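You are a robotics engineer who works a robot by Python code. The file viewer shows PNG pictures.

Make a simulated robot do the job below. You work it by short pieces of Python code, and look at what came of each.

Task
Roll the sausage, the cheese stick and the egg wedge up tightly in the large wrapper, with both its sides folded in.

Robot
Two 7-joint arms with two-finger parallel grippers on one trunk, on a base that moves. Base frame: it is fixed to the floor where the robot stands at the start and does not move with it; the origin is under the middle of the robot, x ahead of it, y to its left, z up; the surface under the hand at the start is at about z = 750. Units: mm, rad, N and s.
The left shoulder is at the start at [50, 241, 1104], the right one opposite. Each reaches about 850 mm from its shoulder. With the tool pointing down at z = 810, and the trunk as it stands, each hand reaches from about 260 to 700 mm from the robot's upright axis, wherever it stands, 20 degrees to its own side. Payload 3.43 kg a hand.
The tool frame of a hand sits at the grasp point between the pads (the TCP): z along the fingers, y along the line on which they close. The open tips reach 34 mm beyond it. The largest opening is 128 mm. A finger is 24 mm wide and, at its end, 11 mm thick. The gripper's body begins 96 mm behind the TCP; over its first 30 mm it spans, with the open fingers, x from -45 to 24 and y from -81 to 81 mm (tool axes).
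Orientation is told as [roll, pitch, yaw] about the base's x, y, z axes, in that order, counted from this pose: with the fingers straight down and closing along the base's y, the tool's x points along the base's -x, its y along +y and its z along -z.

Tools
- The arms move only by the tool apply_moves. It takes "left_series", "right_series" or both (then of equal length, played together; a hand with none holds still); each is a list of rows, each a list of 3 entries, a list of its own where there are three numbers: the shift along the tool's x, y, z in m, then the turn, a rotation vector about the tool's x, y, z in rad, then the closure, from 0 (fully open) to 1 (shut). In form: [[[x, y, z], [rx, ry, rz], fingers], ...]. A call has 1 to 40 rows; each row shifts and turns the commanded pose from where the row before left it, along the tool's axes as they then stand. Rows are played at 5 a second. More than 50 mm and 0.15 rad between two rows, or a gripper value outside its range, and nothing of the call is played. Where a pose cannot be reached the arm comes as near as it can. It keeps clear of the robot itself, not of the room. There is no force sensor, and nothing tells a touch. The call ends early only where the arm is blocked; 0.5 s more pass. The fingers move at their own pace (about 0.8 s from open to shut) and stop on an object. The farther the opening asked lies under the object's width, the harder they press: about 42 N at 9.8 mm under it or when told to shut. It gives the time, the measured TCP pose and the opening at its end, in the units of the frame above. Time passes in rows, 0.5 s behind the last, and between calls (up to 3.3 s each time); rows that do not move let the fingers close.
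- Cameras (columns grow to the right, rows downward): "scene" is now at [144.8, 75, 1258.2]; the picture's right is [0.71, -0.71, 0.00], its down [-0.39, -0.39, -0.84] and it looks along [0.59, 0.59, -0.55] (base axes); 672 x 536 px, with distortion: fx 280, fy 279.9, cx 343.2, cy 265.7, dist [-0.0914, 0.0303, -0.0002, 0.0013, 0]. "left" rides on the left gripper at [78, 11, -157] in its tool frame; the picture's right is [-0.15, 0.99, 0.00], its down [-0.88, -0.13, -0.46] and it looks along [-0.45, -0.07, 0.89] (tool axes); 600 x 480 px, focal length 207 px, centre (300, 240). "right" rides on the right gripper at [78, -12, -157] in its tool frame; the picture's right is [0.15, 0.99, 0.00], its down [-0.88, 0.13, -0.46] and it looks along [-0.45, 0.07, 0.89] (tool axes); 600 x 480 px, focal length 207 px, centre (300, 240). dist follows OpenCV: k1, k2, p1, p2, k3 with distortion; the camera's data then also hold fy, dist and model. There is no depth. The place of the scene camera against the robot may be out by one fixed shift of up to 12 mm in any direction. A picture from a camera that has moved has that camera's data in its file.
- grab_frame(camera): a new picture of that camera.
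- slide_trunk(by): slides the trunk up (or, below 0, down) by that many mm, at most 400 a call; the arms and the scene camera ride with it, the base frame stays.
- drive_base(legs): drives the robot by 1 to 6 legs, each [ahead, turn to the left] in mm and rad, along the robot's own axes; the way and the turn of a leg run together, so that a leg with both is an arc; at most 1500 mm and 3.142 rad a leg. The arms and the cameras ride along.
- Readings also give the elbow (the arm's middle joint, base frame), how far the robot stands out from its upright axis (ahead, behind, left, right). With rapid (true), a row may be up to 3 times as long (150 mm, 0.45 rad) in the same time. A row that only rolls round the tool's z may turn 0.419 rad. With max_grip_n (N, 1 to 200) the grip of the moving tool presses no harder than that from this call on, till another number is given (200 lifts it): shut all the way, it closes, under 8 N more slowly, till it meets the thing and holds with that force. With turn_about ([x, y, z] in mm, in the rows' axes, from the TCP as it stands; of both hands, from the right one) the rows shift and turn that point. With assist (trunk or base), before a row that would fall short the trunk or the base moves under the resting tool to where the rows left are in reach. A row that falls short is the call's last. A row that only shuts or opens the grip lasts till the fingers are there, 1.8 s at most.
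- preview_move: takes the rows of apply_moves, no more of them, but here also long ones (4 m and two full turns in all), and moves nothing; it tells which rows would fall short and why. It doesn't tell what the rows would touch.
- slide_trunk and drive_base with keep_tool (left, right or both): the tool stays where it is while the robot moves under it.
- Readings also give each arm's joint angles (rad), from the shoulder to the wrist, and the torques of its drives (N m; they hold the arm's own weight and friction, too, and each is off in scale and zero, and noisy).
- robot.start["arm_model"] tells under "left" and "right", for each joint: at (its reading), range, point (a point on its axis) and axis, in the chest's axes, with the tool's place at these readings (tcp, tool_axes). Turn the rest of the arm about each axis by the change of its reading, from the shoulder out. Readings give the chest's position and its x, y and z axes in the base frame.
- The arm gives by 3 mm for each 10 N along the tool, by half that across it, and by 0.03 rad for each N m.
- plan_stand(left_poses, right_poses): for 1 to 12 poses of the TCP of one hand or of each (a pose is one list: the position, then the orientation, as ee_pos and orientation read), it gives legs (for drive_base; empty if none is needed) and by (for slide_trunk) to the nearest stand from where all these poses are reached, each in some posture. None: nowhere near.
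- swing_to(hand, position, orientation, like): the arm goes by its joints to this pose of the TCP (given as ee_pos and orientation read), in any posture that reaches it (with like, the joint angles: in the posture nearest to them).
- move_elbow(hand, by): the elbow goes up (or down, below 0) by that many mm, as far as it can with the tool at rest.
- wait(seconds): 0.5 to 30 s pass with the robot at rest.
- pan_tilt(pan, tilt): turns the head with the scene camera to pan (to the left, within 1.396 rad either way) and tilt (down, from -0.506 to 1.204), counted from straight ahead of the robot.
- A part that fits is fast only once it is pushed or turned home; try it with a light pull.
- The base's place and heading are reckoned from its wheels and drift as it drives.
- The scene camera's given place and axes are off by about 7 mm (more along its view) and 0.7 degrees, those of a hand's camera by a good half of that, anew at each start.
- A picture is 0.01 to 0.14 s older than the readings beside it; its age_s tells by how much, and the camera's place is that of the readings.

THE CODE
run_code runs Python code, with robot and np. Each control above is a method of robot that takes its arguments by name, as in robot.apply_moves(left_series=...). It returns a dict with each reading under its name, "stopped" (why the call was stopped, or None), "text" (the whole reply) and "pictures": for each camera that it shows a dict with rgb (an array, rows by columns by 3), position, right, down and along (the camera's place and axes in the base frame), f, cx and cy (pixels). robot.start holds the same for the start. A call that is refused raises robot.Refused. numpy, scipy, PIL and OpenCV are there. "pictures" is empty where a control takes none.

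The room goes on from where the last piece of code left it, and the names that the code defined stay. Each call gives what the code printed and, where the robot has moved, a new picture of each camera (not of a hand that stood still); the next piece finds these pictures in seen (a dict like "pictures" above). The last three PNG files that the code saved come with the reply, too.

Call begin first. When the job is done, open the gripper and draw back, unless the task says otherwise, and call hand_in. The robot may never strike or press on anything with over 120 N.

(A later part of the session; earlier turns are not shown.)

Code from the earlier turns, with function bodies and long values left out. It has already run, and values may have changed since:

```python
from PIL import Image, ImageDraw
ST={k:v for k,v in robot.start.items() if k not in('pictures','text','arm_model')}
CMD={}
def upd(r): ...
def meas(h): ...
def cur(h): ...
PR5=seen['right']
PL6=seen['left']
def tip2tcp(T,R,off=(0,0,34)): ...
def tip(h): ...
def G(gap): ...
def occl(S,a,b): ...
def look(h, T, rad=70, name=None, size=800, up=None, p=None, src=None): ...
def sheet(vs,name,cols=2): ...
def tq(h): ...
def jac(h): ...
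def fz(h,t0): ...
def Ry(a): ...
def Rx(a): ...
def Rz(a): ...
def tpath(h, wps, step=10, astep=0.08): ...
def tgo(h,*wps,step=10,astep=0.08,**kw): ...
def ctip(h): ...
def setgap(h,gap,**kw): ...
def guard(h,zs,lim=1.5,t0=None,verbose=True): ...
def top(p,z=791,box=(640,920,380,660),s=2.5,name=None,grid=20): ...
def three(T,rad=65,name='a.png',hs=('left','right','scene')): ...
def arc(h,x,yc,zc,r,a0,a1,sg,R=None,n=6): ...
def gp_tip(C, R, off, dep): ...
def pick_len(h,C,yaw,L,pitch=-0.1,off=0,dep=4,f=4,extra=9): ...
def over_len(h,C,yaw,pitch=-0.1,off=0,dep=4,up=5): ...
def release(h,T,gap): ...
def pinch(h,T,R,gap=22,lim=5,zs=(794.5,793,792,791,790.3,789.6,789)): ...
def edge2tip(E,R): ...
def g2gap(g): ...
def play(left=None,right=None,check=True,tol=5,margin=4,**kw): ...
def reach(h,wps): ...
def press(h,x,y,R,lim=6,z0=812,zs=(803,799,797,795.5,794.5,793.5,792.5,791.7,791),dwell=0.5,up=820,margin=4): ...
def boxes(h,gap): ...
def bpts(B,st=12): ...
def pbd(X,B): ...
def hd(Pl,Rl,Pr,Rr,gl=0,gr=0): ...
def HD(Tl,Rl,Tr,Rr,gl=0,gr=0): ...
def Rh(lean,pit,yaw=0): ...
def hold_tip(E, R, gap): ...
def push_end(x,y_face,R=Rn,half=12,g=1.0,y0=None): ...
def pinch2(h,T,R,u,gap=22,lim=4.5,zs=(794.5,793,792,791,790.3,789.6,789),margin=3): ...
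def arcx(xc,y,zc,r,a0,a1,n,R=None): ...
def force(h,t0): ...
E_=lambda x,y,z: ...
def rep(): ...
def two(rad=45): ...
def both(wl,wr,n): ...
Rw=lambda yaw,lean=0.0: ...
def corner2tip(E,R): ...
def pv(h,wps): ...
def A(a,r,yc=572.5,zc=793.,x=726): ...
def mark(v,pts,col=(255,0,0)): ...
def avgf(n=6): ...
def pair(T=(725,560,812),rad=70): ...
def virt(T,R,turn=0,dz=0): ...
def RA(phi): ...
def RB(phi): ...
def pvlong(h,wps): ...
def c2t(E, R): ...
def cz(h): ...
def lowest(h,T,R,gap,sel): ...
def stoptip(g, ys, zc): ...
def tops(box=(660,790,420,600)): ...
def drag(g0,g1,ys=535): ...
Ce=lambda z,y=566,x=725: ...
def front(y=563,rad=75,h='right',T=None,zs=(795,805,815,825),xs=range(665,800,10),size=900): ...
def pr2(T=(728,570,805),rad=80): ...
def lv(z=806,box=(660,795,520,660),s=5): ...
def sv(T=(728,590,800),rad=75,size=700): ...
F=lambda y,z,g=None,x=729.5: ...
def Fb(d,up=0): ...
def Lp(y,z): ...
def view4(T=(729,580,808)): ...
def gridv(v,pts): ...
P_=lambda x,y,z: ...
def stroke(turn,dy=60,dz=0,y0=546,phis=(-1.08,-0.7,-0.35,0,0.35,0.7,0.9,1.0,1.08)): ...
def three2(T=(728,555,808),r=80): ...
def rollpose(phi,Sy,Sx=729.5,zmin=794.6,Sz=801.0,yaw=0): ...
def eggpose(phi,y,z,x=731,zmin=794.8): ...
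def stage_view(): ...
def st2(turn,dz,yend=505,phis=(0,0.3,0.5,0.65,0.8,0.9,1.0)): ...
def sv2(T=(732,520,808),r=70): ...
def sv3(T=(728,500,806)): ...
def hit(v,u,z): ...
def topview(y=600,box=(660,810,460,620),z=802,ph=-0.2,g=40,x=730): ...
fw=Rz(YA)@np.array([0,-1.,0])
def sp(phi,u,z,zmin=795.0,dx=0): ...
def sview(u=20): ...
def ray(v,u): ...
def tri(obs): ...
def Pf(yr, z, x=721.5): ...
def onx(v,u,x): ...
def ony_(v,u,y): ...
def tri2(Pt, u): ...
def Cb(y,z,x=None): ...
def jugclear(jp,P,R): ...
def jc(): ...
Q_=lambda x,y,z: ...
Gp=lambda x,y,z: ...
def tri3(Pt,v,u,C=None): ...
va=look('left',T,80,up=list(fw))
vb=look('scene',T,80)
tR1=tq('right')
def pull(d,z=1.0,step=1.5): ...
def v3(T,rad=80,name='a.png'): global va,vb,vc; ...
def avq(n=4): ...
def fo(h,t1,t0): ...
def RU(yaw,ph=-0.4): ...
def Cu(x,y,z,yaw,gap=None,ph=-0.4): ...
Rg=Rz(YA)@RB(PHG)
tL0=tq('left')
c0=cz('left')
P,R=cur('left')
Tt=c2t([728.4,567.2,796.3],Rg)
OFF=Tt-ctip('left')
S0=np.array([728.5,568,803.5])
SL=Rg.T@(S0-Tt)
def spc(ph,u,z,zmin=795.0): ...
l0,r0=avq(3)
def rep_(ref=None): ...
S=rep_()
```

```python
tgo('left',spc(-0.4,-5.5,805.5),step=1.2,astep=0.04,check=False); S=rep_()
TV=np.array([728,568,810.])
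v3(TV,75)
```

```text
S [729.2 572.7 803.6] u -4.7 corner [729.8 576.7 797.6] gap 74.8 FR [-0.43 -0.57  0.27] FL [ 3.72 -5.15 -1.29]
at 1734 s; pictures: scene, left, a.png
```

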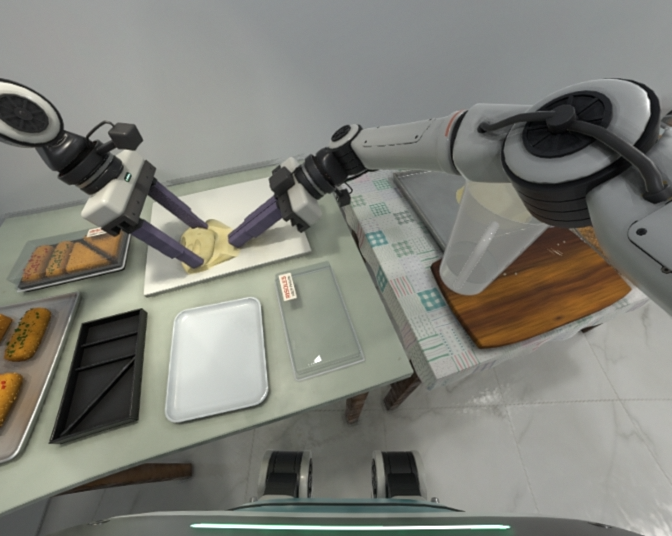

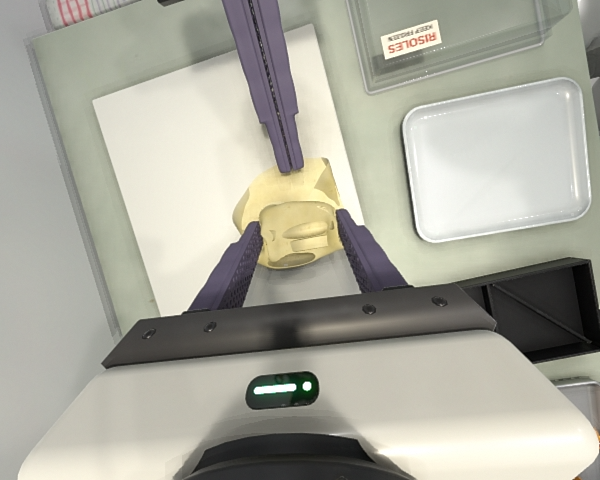

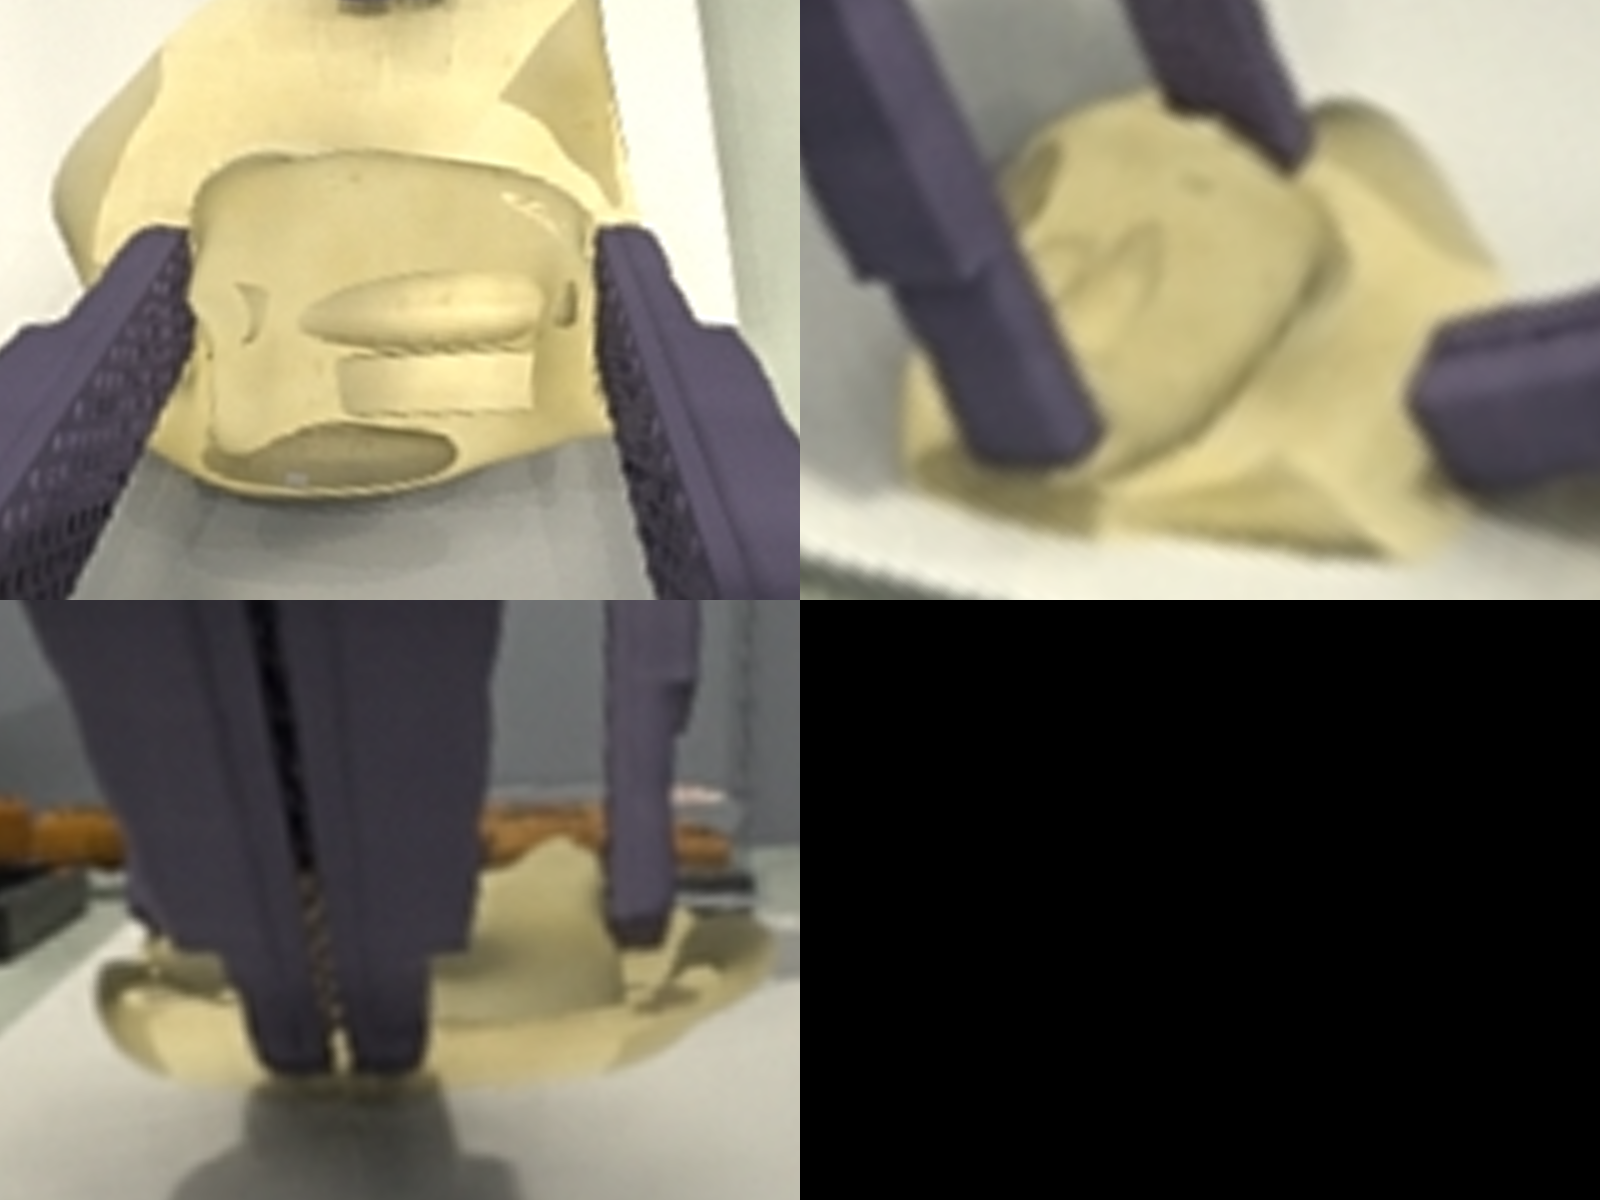

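```python
vref=look('scene',np.array([728,568,803.]),75,p=vb['src'])
o,d=ray(vref,(230,190)); Pe=np.array([742,596,809.]); bias=(o+d*((Pe-o)@d)/(d@d))-Pe; print('bias',bias)
vbb=dict(vb); vbb['position']=vb['position']-bias
print('egg',tri([(va,(330,457)),(vbb,(235,182))]))
print('cheese far end',tri([(va,(345,385)),(vbb,(275,245))]))
print('sausage patch far end',tri([(va,(303,322)),(vbb,(355,222))]))
print('visor spot',tri([(va,(355,180)),(vbb,(490,255))]))
print(va['position'])
Image.fromarray(look('scene',np.array([728,575,808.]),55,size=900)['rgb']).save('a.png')
```

```text
bias [-2.889 10.068  1.41 ]
egg (array([743.9, 595.2, 816.8]), [0.5, 0.5])
cheese far end (array([740.1, 584.4, 807. ]), [1.8, 1.8])
sausage patch far end (array([745.9, 570.8, 811.9]), [1.2, 1.2])
visor spot (array([733.5, 543.7, 821.4]), [2.3, 2.3])
[ 717.005  567.621 1015.265]
at 1734 s; pictures: a.png
```

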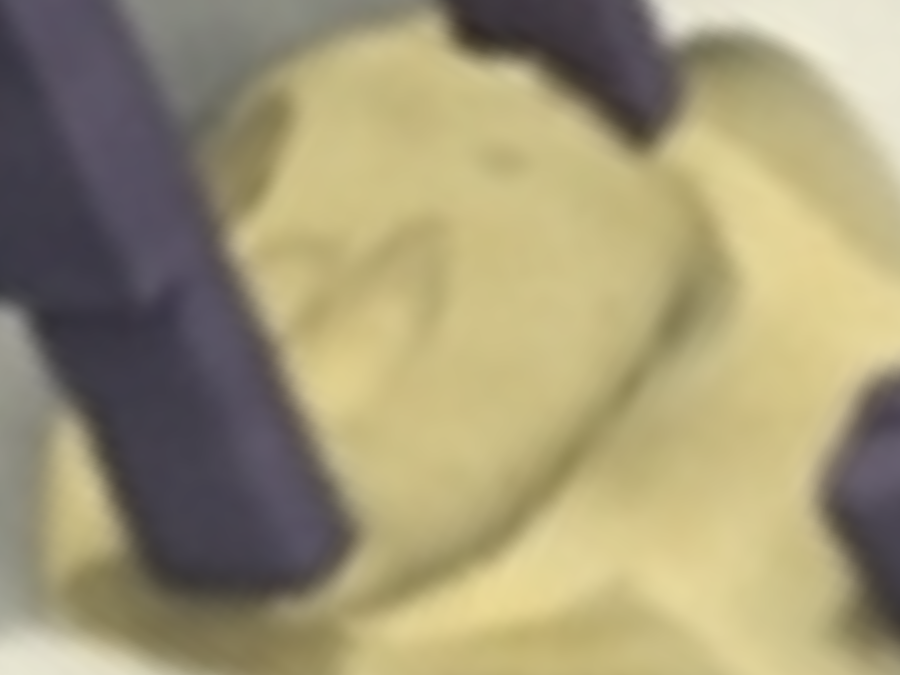

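```python
ims=[]
for n in ['PL1','PL2','PL3','PL4','PL5','PL6','PR1','PR4','PR5','PR6']:
    p=globals()[n]
    try:
        print(n,np.round(p['position']),np.round(p['along'],2))
        im=Image.fromarray(p['rgb']).resize((400,320)); ImageDraw.Draw(im).text((5,5),n,fill=(255,0,0)); ims.append(im)
    except Exception as e: print(n,'err',e)
sheet(ims,'a.png',cols=4)
```

```text
PL1 [ 253.  490. 1224.] [ 0.45 -0.06 -0.89]
PL2 [ 237.  564. 1183.] [ 0.08 -0.48 -0.87]
PL3 [ 313.  142. 1237.] [ 0.45 -0.07 -0.89]
PL4 [ 290.  386. 1312.] [ 0.38  0.26 -0.89]
PL5 [ 474.  554. 1312.] [ 0.38  0.26 -0.89]
PL6 [ 485.  352. 1312.] [ 0.45 -0.02 -0.89]
PR1 [ 301. -142. 1236.] [ 0.45  0.07 -0.89]
PR4 [ 500.  180. 1306.] [ 0.29  0.35 -0.89]
PR5 [ 686.  351. 1305.] [ 0.29  0.35 -0.89]
PR6 [ 535.   61. 1304.] [ 0.44  0.11 -0.89]
at 1734 s; pictures: a.png
```

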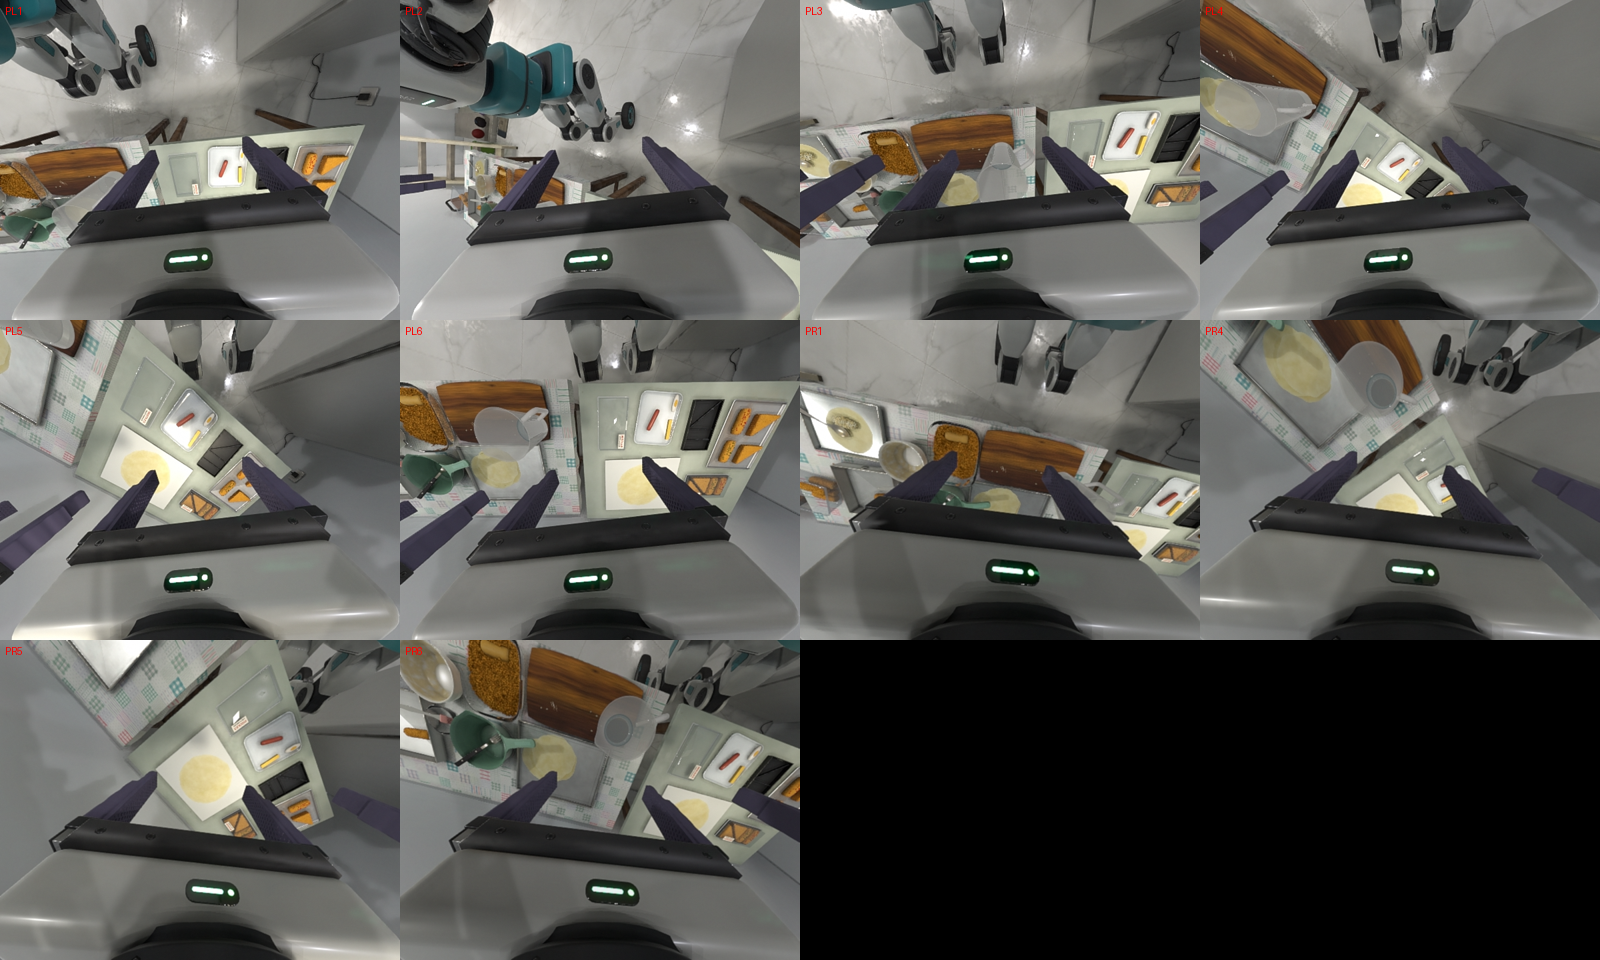

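```python
top(PL6,790,(430,630,470,650),4.5,None,10).save('a.png')
top(PR5,793,(650,930,380,660),3,None,20).save('b.png')
```

```text
at 1734 s; pictures: a.png, b.png
```

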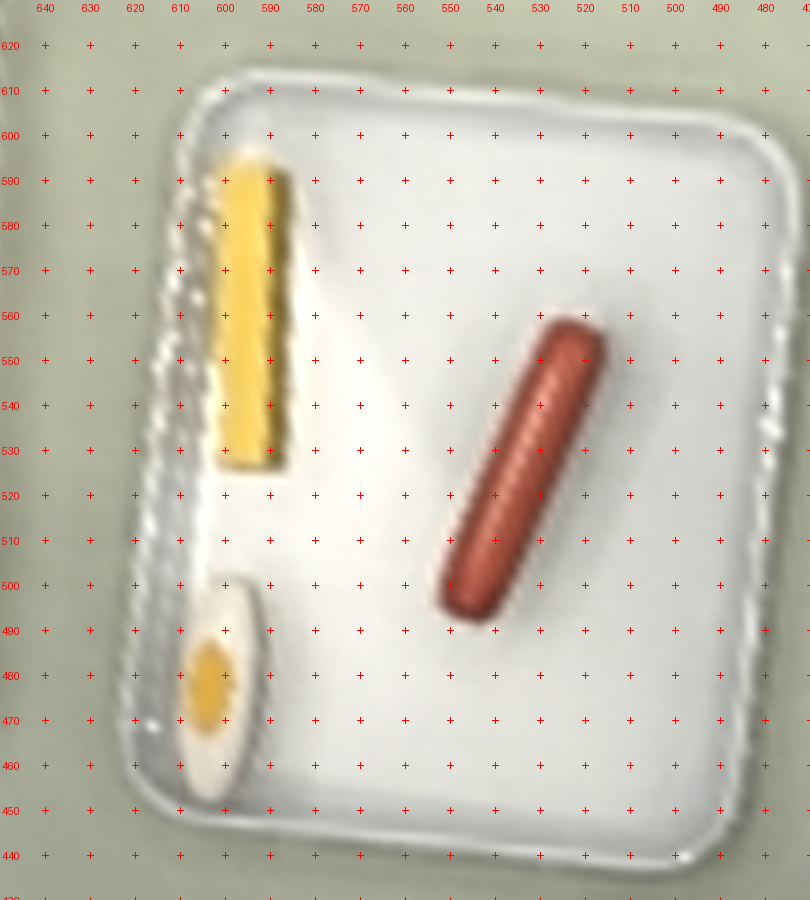

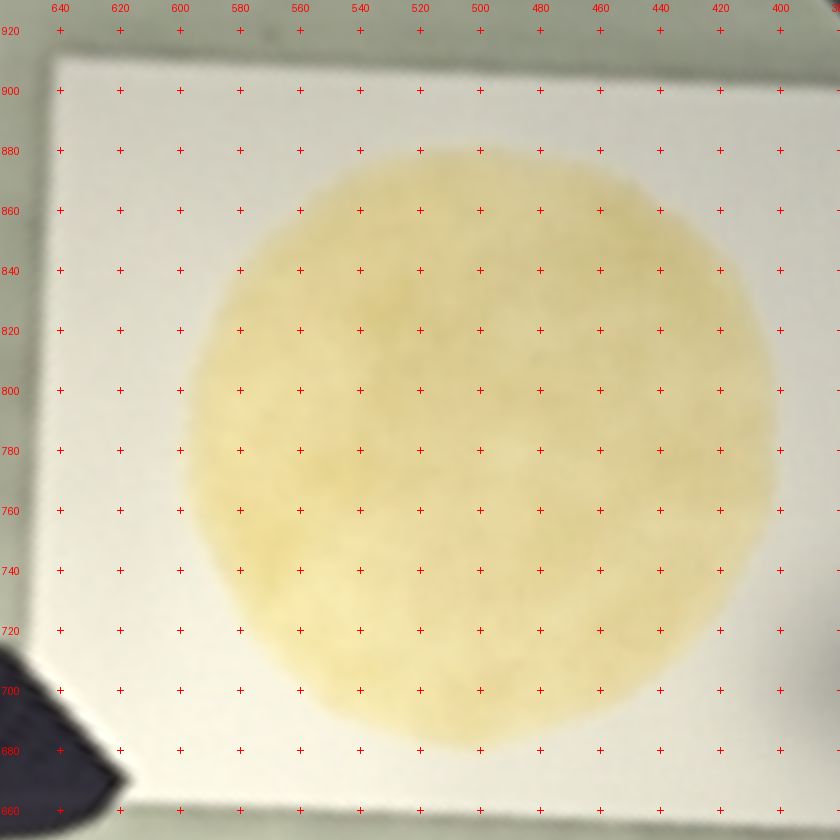

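```python
tgo('left',spc(-0.4,1,805.5),spc(-0.4,1,811),spc(-0.35,-1.5,819),step=1.5,astep=0.04,check=False); S=rep_()
TV=np.array([728,565,810.])
v3(TV,75)
```

```text
S [729.  569.7 818.1] u -1.8 corner [729.5 574.  812.2] gap 74.7 FR [-0.03 -0.21  0.16] FL [ 3.44 -5.62 -0.17]
at 1739 s; pictures: scene, left, a.png
```

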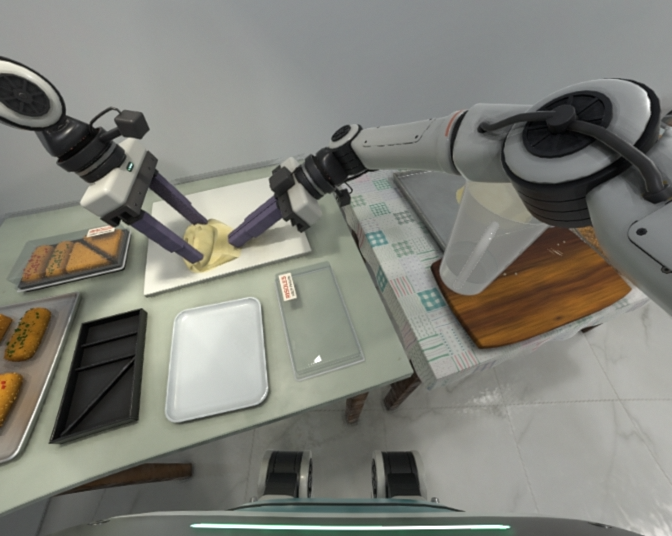

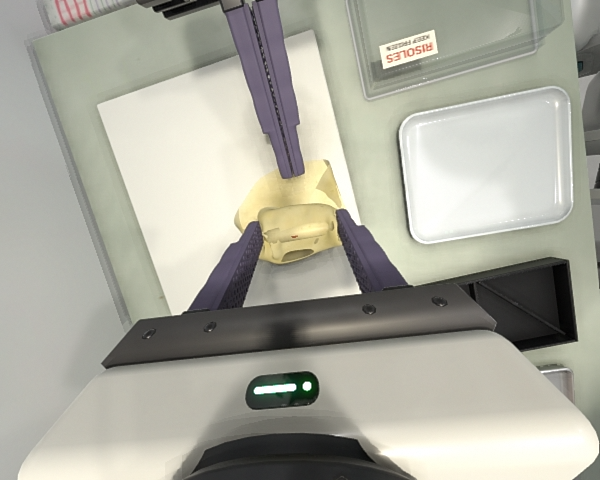

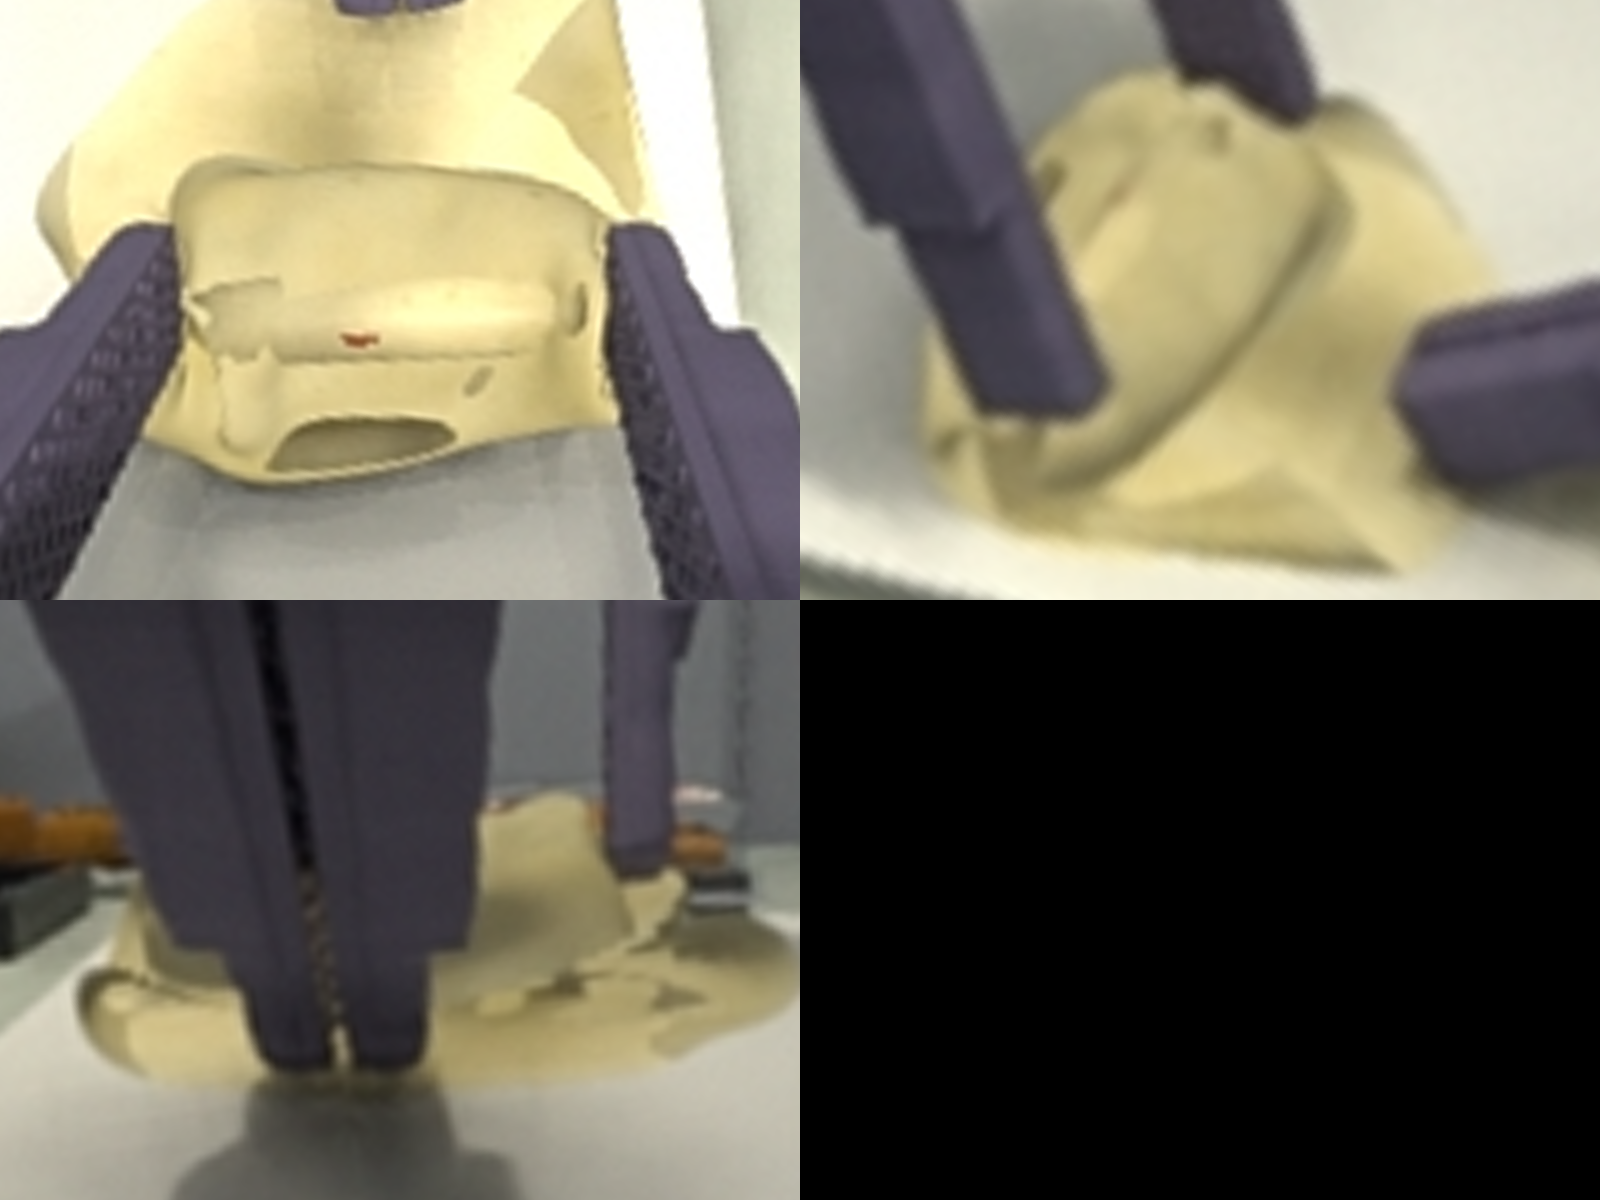

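```python
tgo('left',spc(-0.35,1,811),spc(-0.35,0.5,804),step=1.5,astep=0.04,check=False)
P,R=cur('left'); play(left=[(P,R,G(84))],check=False,max_grip_n=200)
T=ctip('left'); tgo('left',(T+np.array([0,0,10]),R,G(96)),(T+np.array([0,0,40]),R,G(100)),step=5,check=False)
CMD.pop('left')
pl=topview(640,(650,810,485,625),805)
Image.fromarray(look('right',(728,560,803),70,size=1000)['rgb']).save('c.png')
```

```text
[ 720.873  597.105 1058.512]
at 1747 s; pictures: scene, left, b.png, a.png, c.png
```

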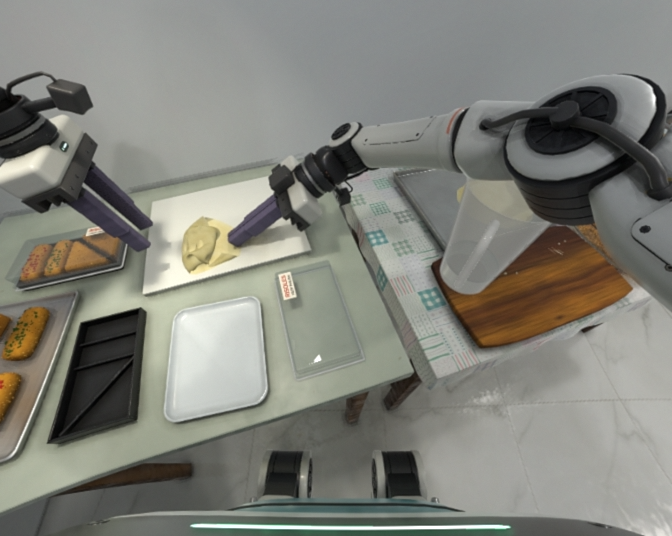

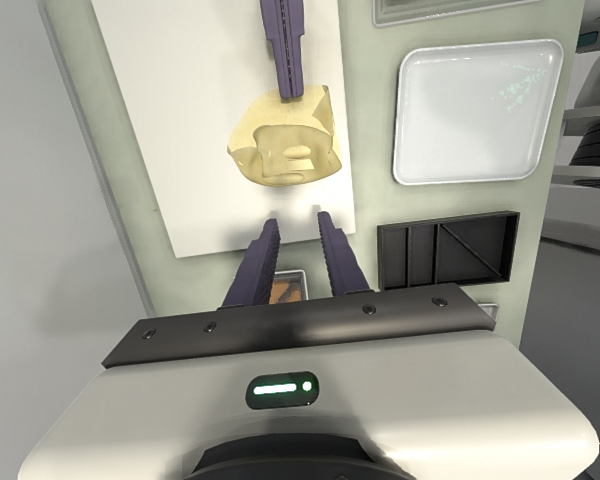

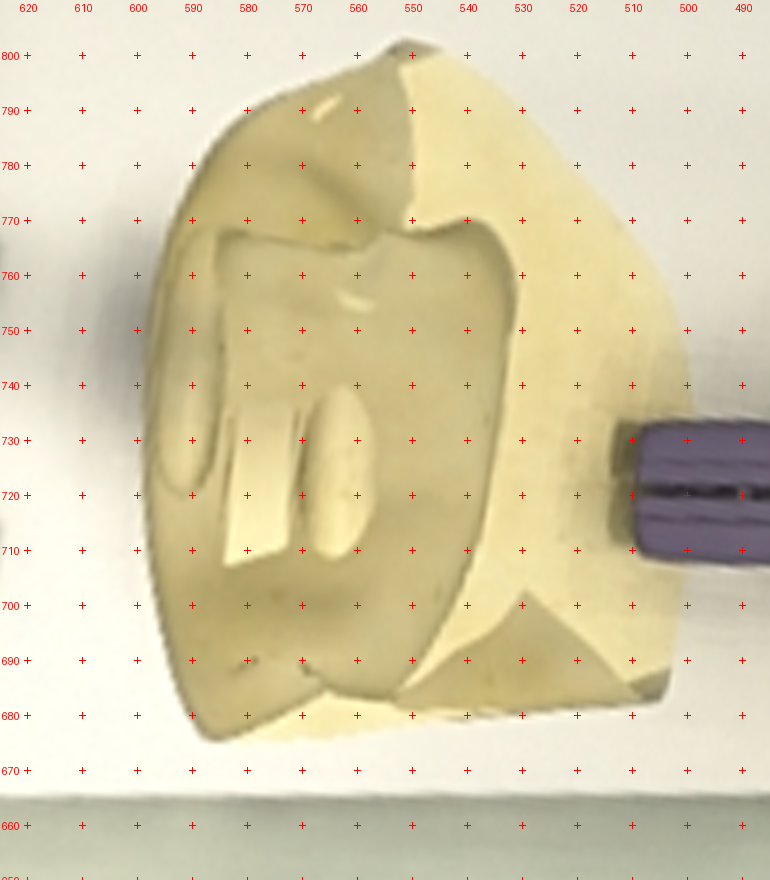

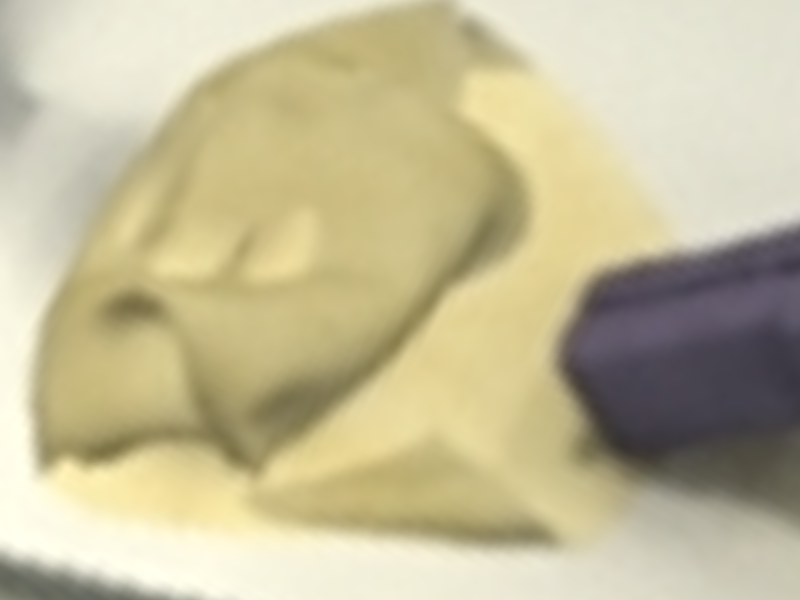

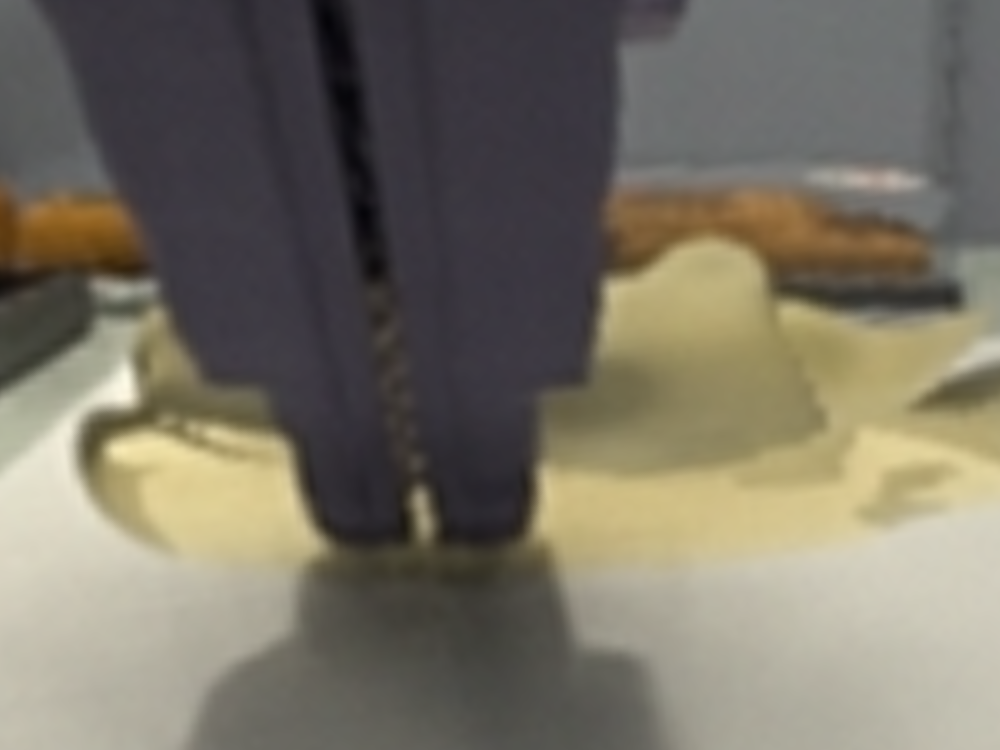

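```python
CMD.pop('right',None)
tgo('right',Q_(719,500,800),Q_(721,482,825),step=5,check=False); print(cz('right'),jc())
YU=-0.11
tgo('left',Cu(730,560,850,YU,8,-0.15),Cu(728,529,825,YU,8,-0.15),Cu(728,528,806,YU,8,-0.15),step=10,max_grip_n=200)
e=cz('left')-np.array([728,528,806]); print(e); tL0=tq('left')
for z in (799,796.5,795):
    tgo('left',Cu(728,528,z,YU,None,-0.15),step=2.5,check=False); print(z,cz('left'),force('left',tL0))
v3(np.array([728,550,803.]),70)
```

```text
[721.302 481.193 823.29 ] ((35, 81), array([ 448.,  183., 1102.]), array([712., 262., 981.]))
[1.43  0.831 0.382]
799 [729.13  528.631 798.782] [ 0.1 -0.6 -0.2]
796.5 [729.13  528.331 795.782] [ 0.8 -1.1 -1.2]
795 [729.13  527.431 794.882] [-0.3 -0.4  0.4]
at 1755 s; pictures: scene, right, left, a.png
```

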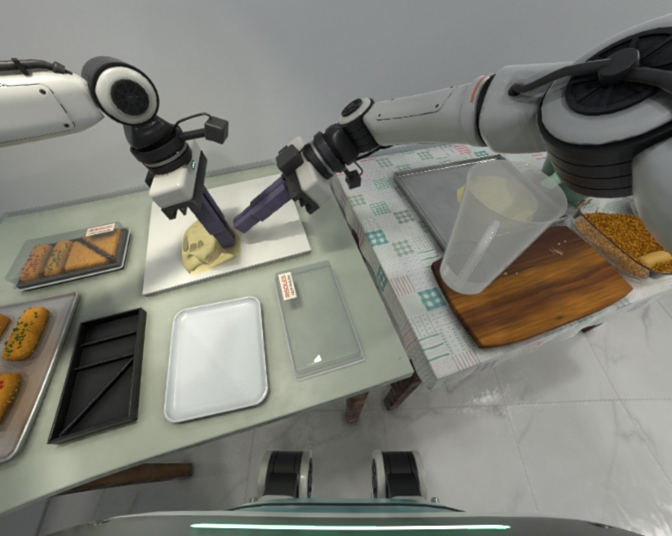

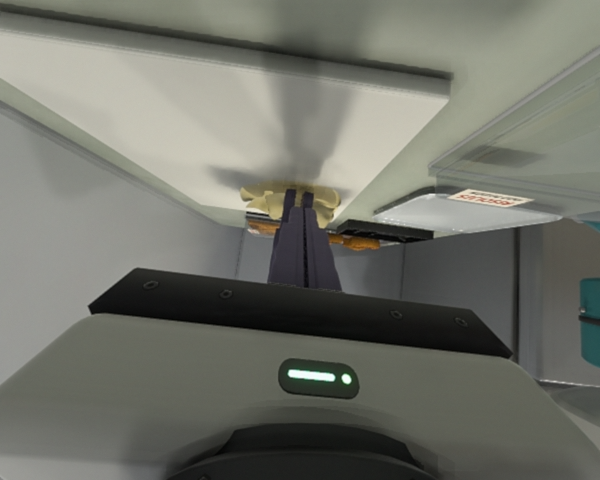

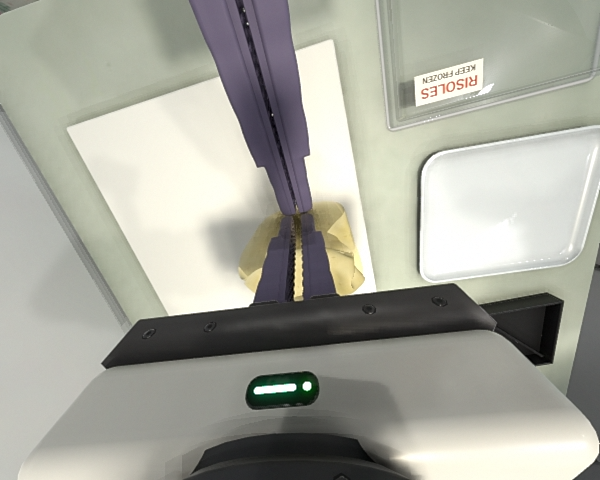

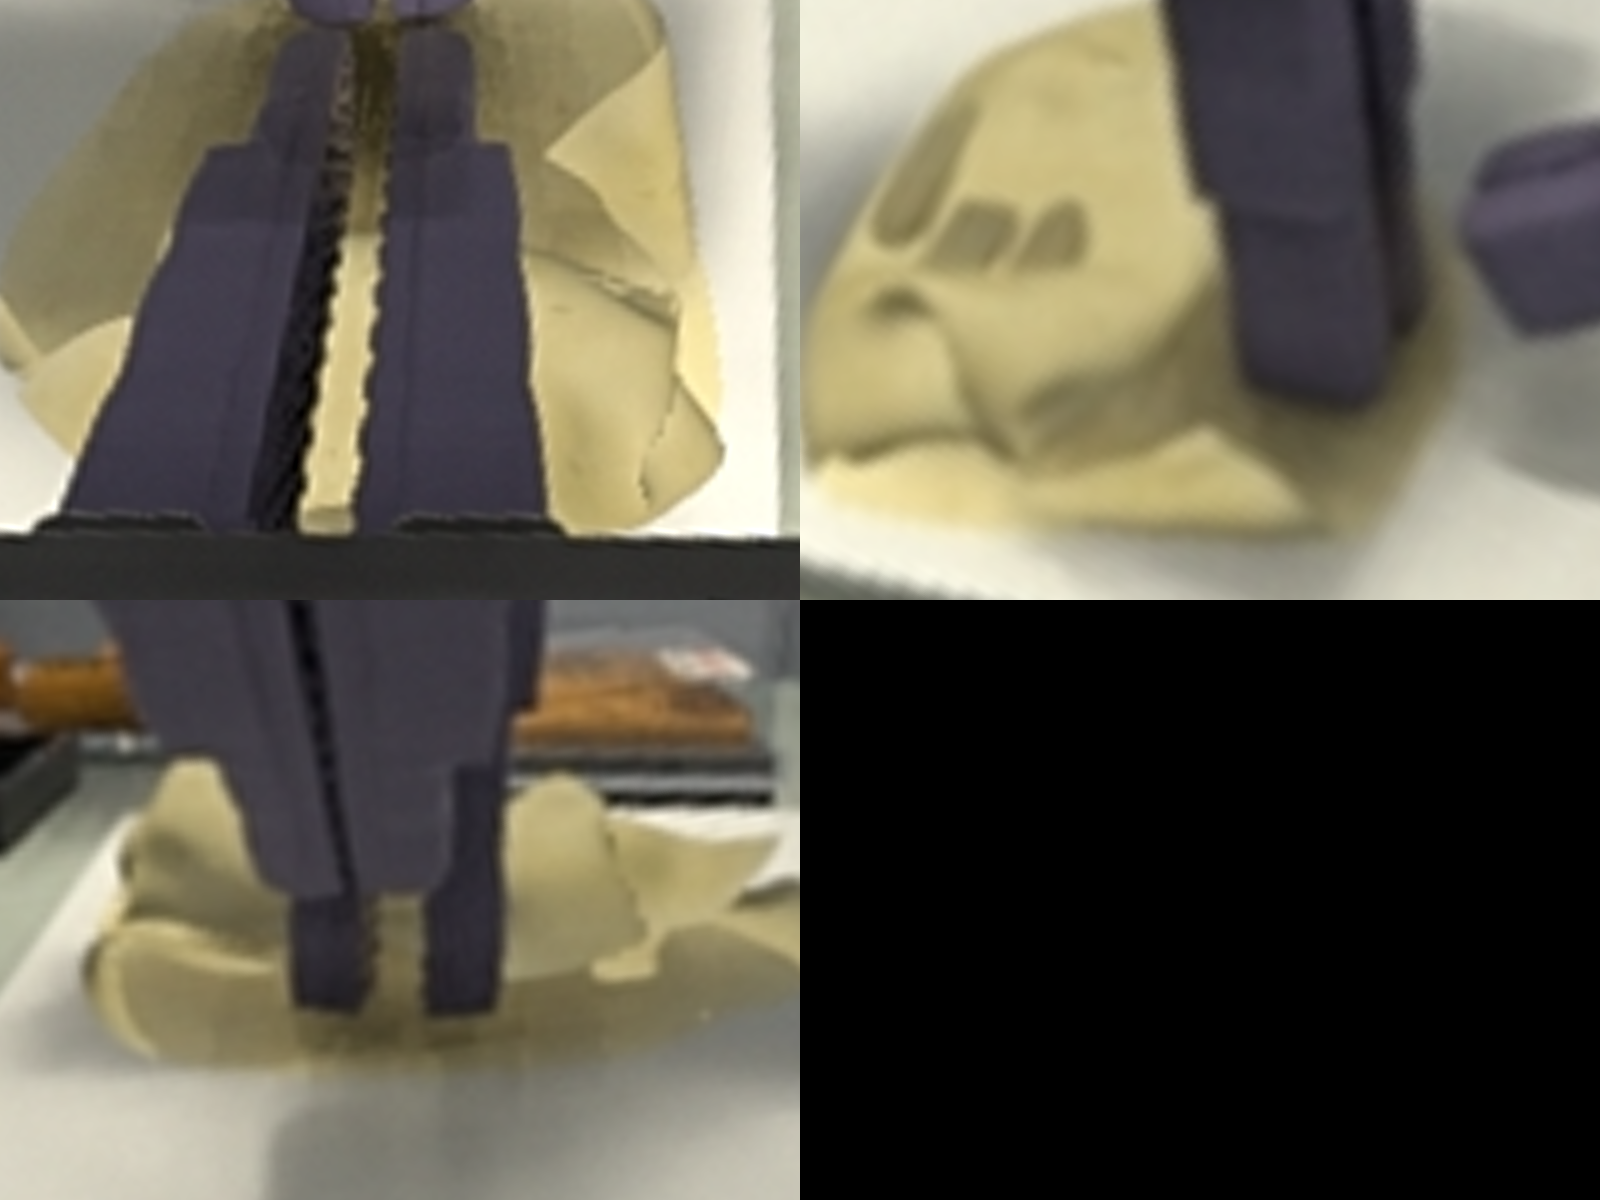

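```python
tgo('left',Cu(729,546,795.6,YU,None,-0.15),step=2,check=False); print(cz('left'),force('left',tL0))
v3(np.array([728,545,803.]),75,'b.png')
print('tail edge',[hit(va,u,793.2) for u in [(400,20),(400,40),(400,60)]])
T,R=Q_(724,501.5,793); print(hd(*cur('left'),tip2tcp(T,R),R,8,0))
```

```text
[730.643 545.53  794.682] [-0.4 -0.2 -0.5]
tail edge [array([721.8, 495. , 793.2]), array([722.3, 498.5, 793.2]), array([722.7, 502.1, 793.2])]
9.320959073276686
at 1757 s; pictures: scene, left, b.png
```

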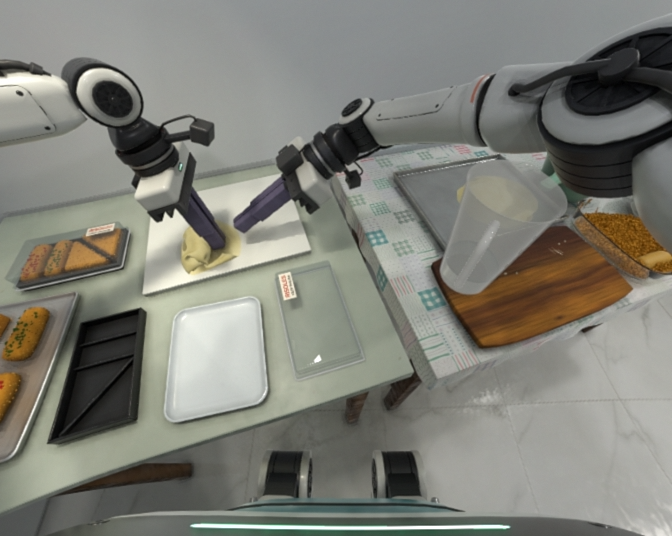

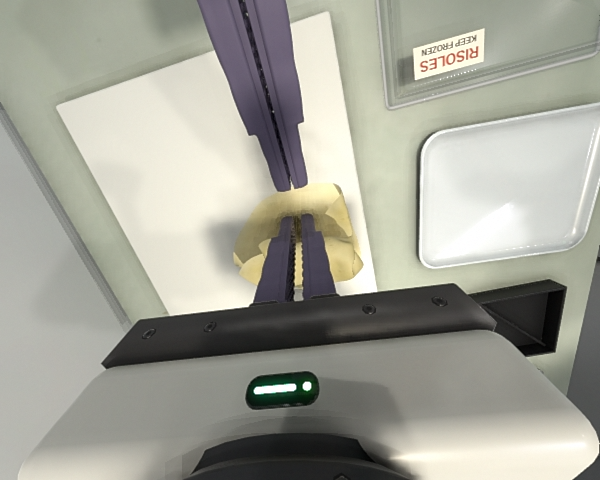

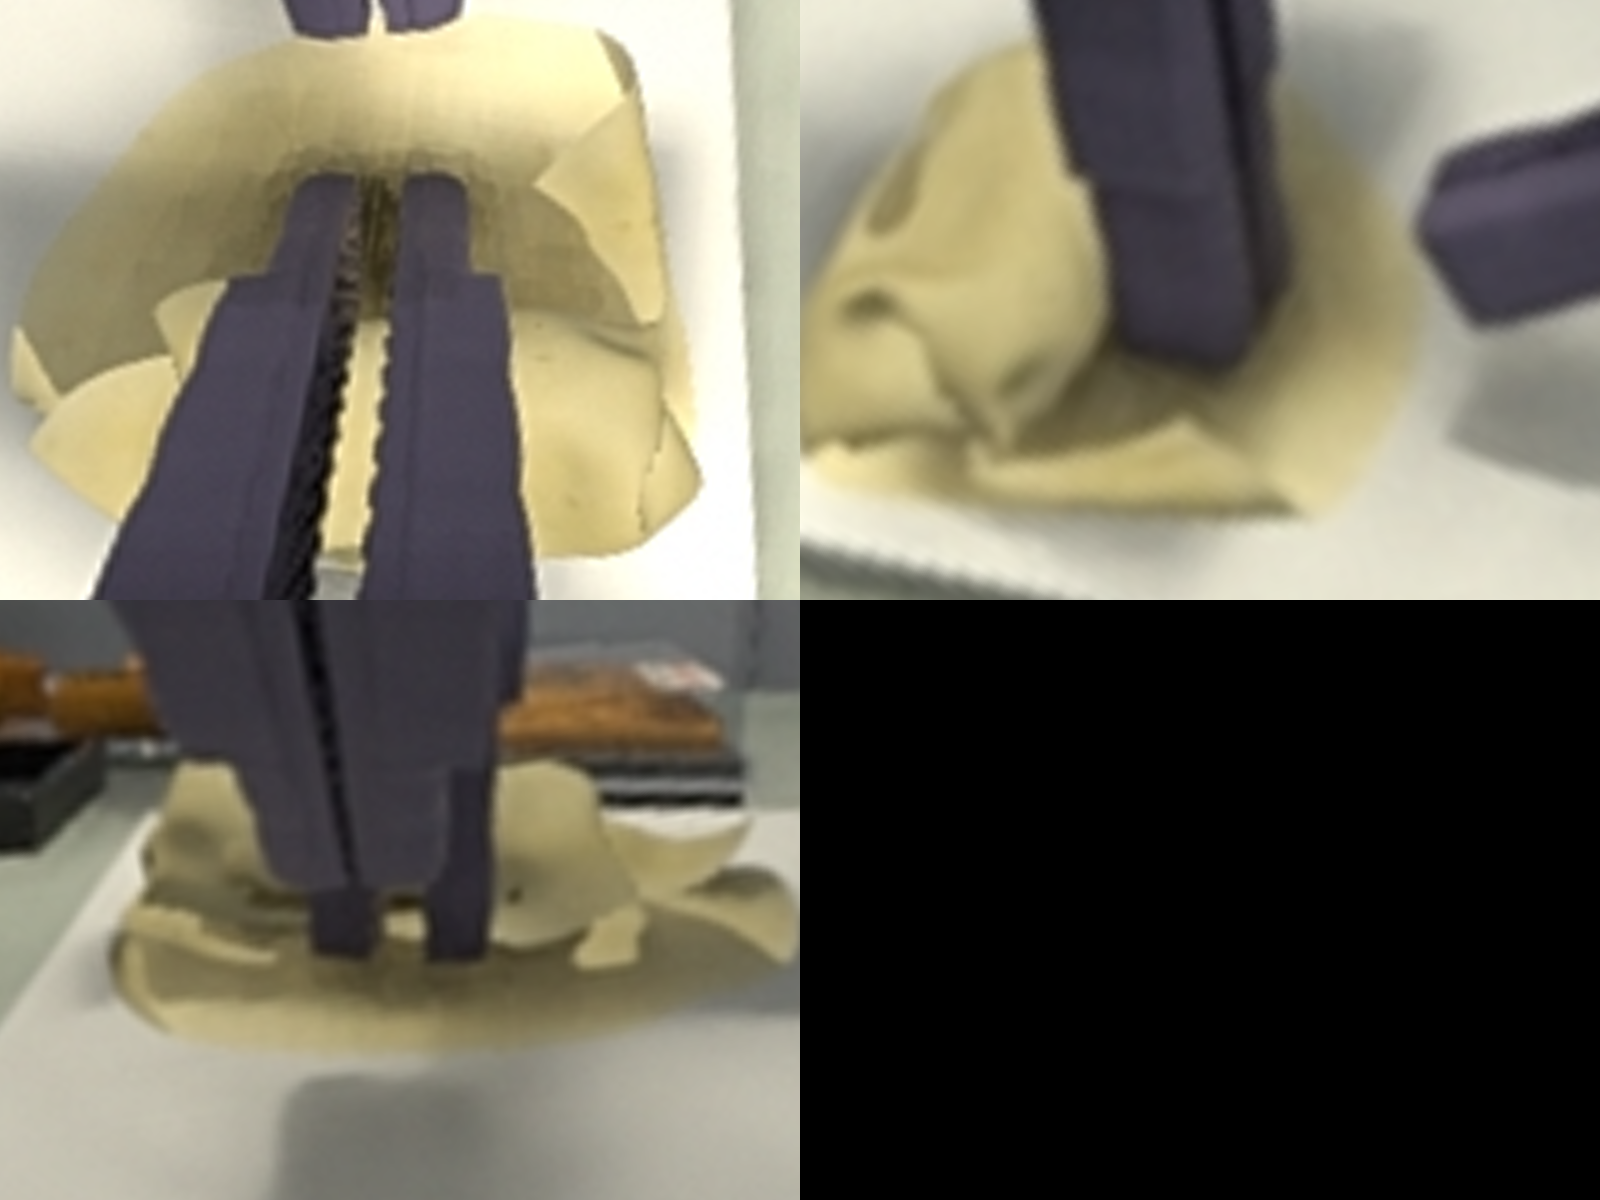

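```python
vz=look('right',(730,548,803),40,size=1000); Image.fromarray(vz['rgb']).save('b.png'); print(vz['position'])
tgo('right',Q_(723,497,805),Q_(724,503.5,799),step=5)
tR0=tq('right'); zt=ctip('right')[2]
guard('right',[zt-3,zt-5,zt-6,zt-7,zt-8,zt-9],lim=4.0,t0=tR0)
print(cz('right'),jc()); tR1=tq('right')
v3(np.array([728,545,803.]),75)
```

```text
[724.614 285.423 878.82 ]
guard [(806.0976518176948, 803.2, -0.3), (804.0976518176948, 802.9, 2.8), (803.0976518176948, 802.9, 4.7)]
[723.843 503.168 792.822] ((25, 95), array([ 451.,  206., 1071.]), array([715., 282., 949.]))
at 1761 s; pictures: scene, right, b.png, a.png
```

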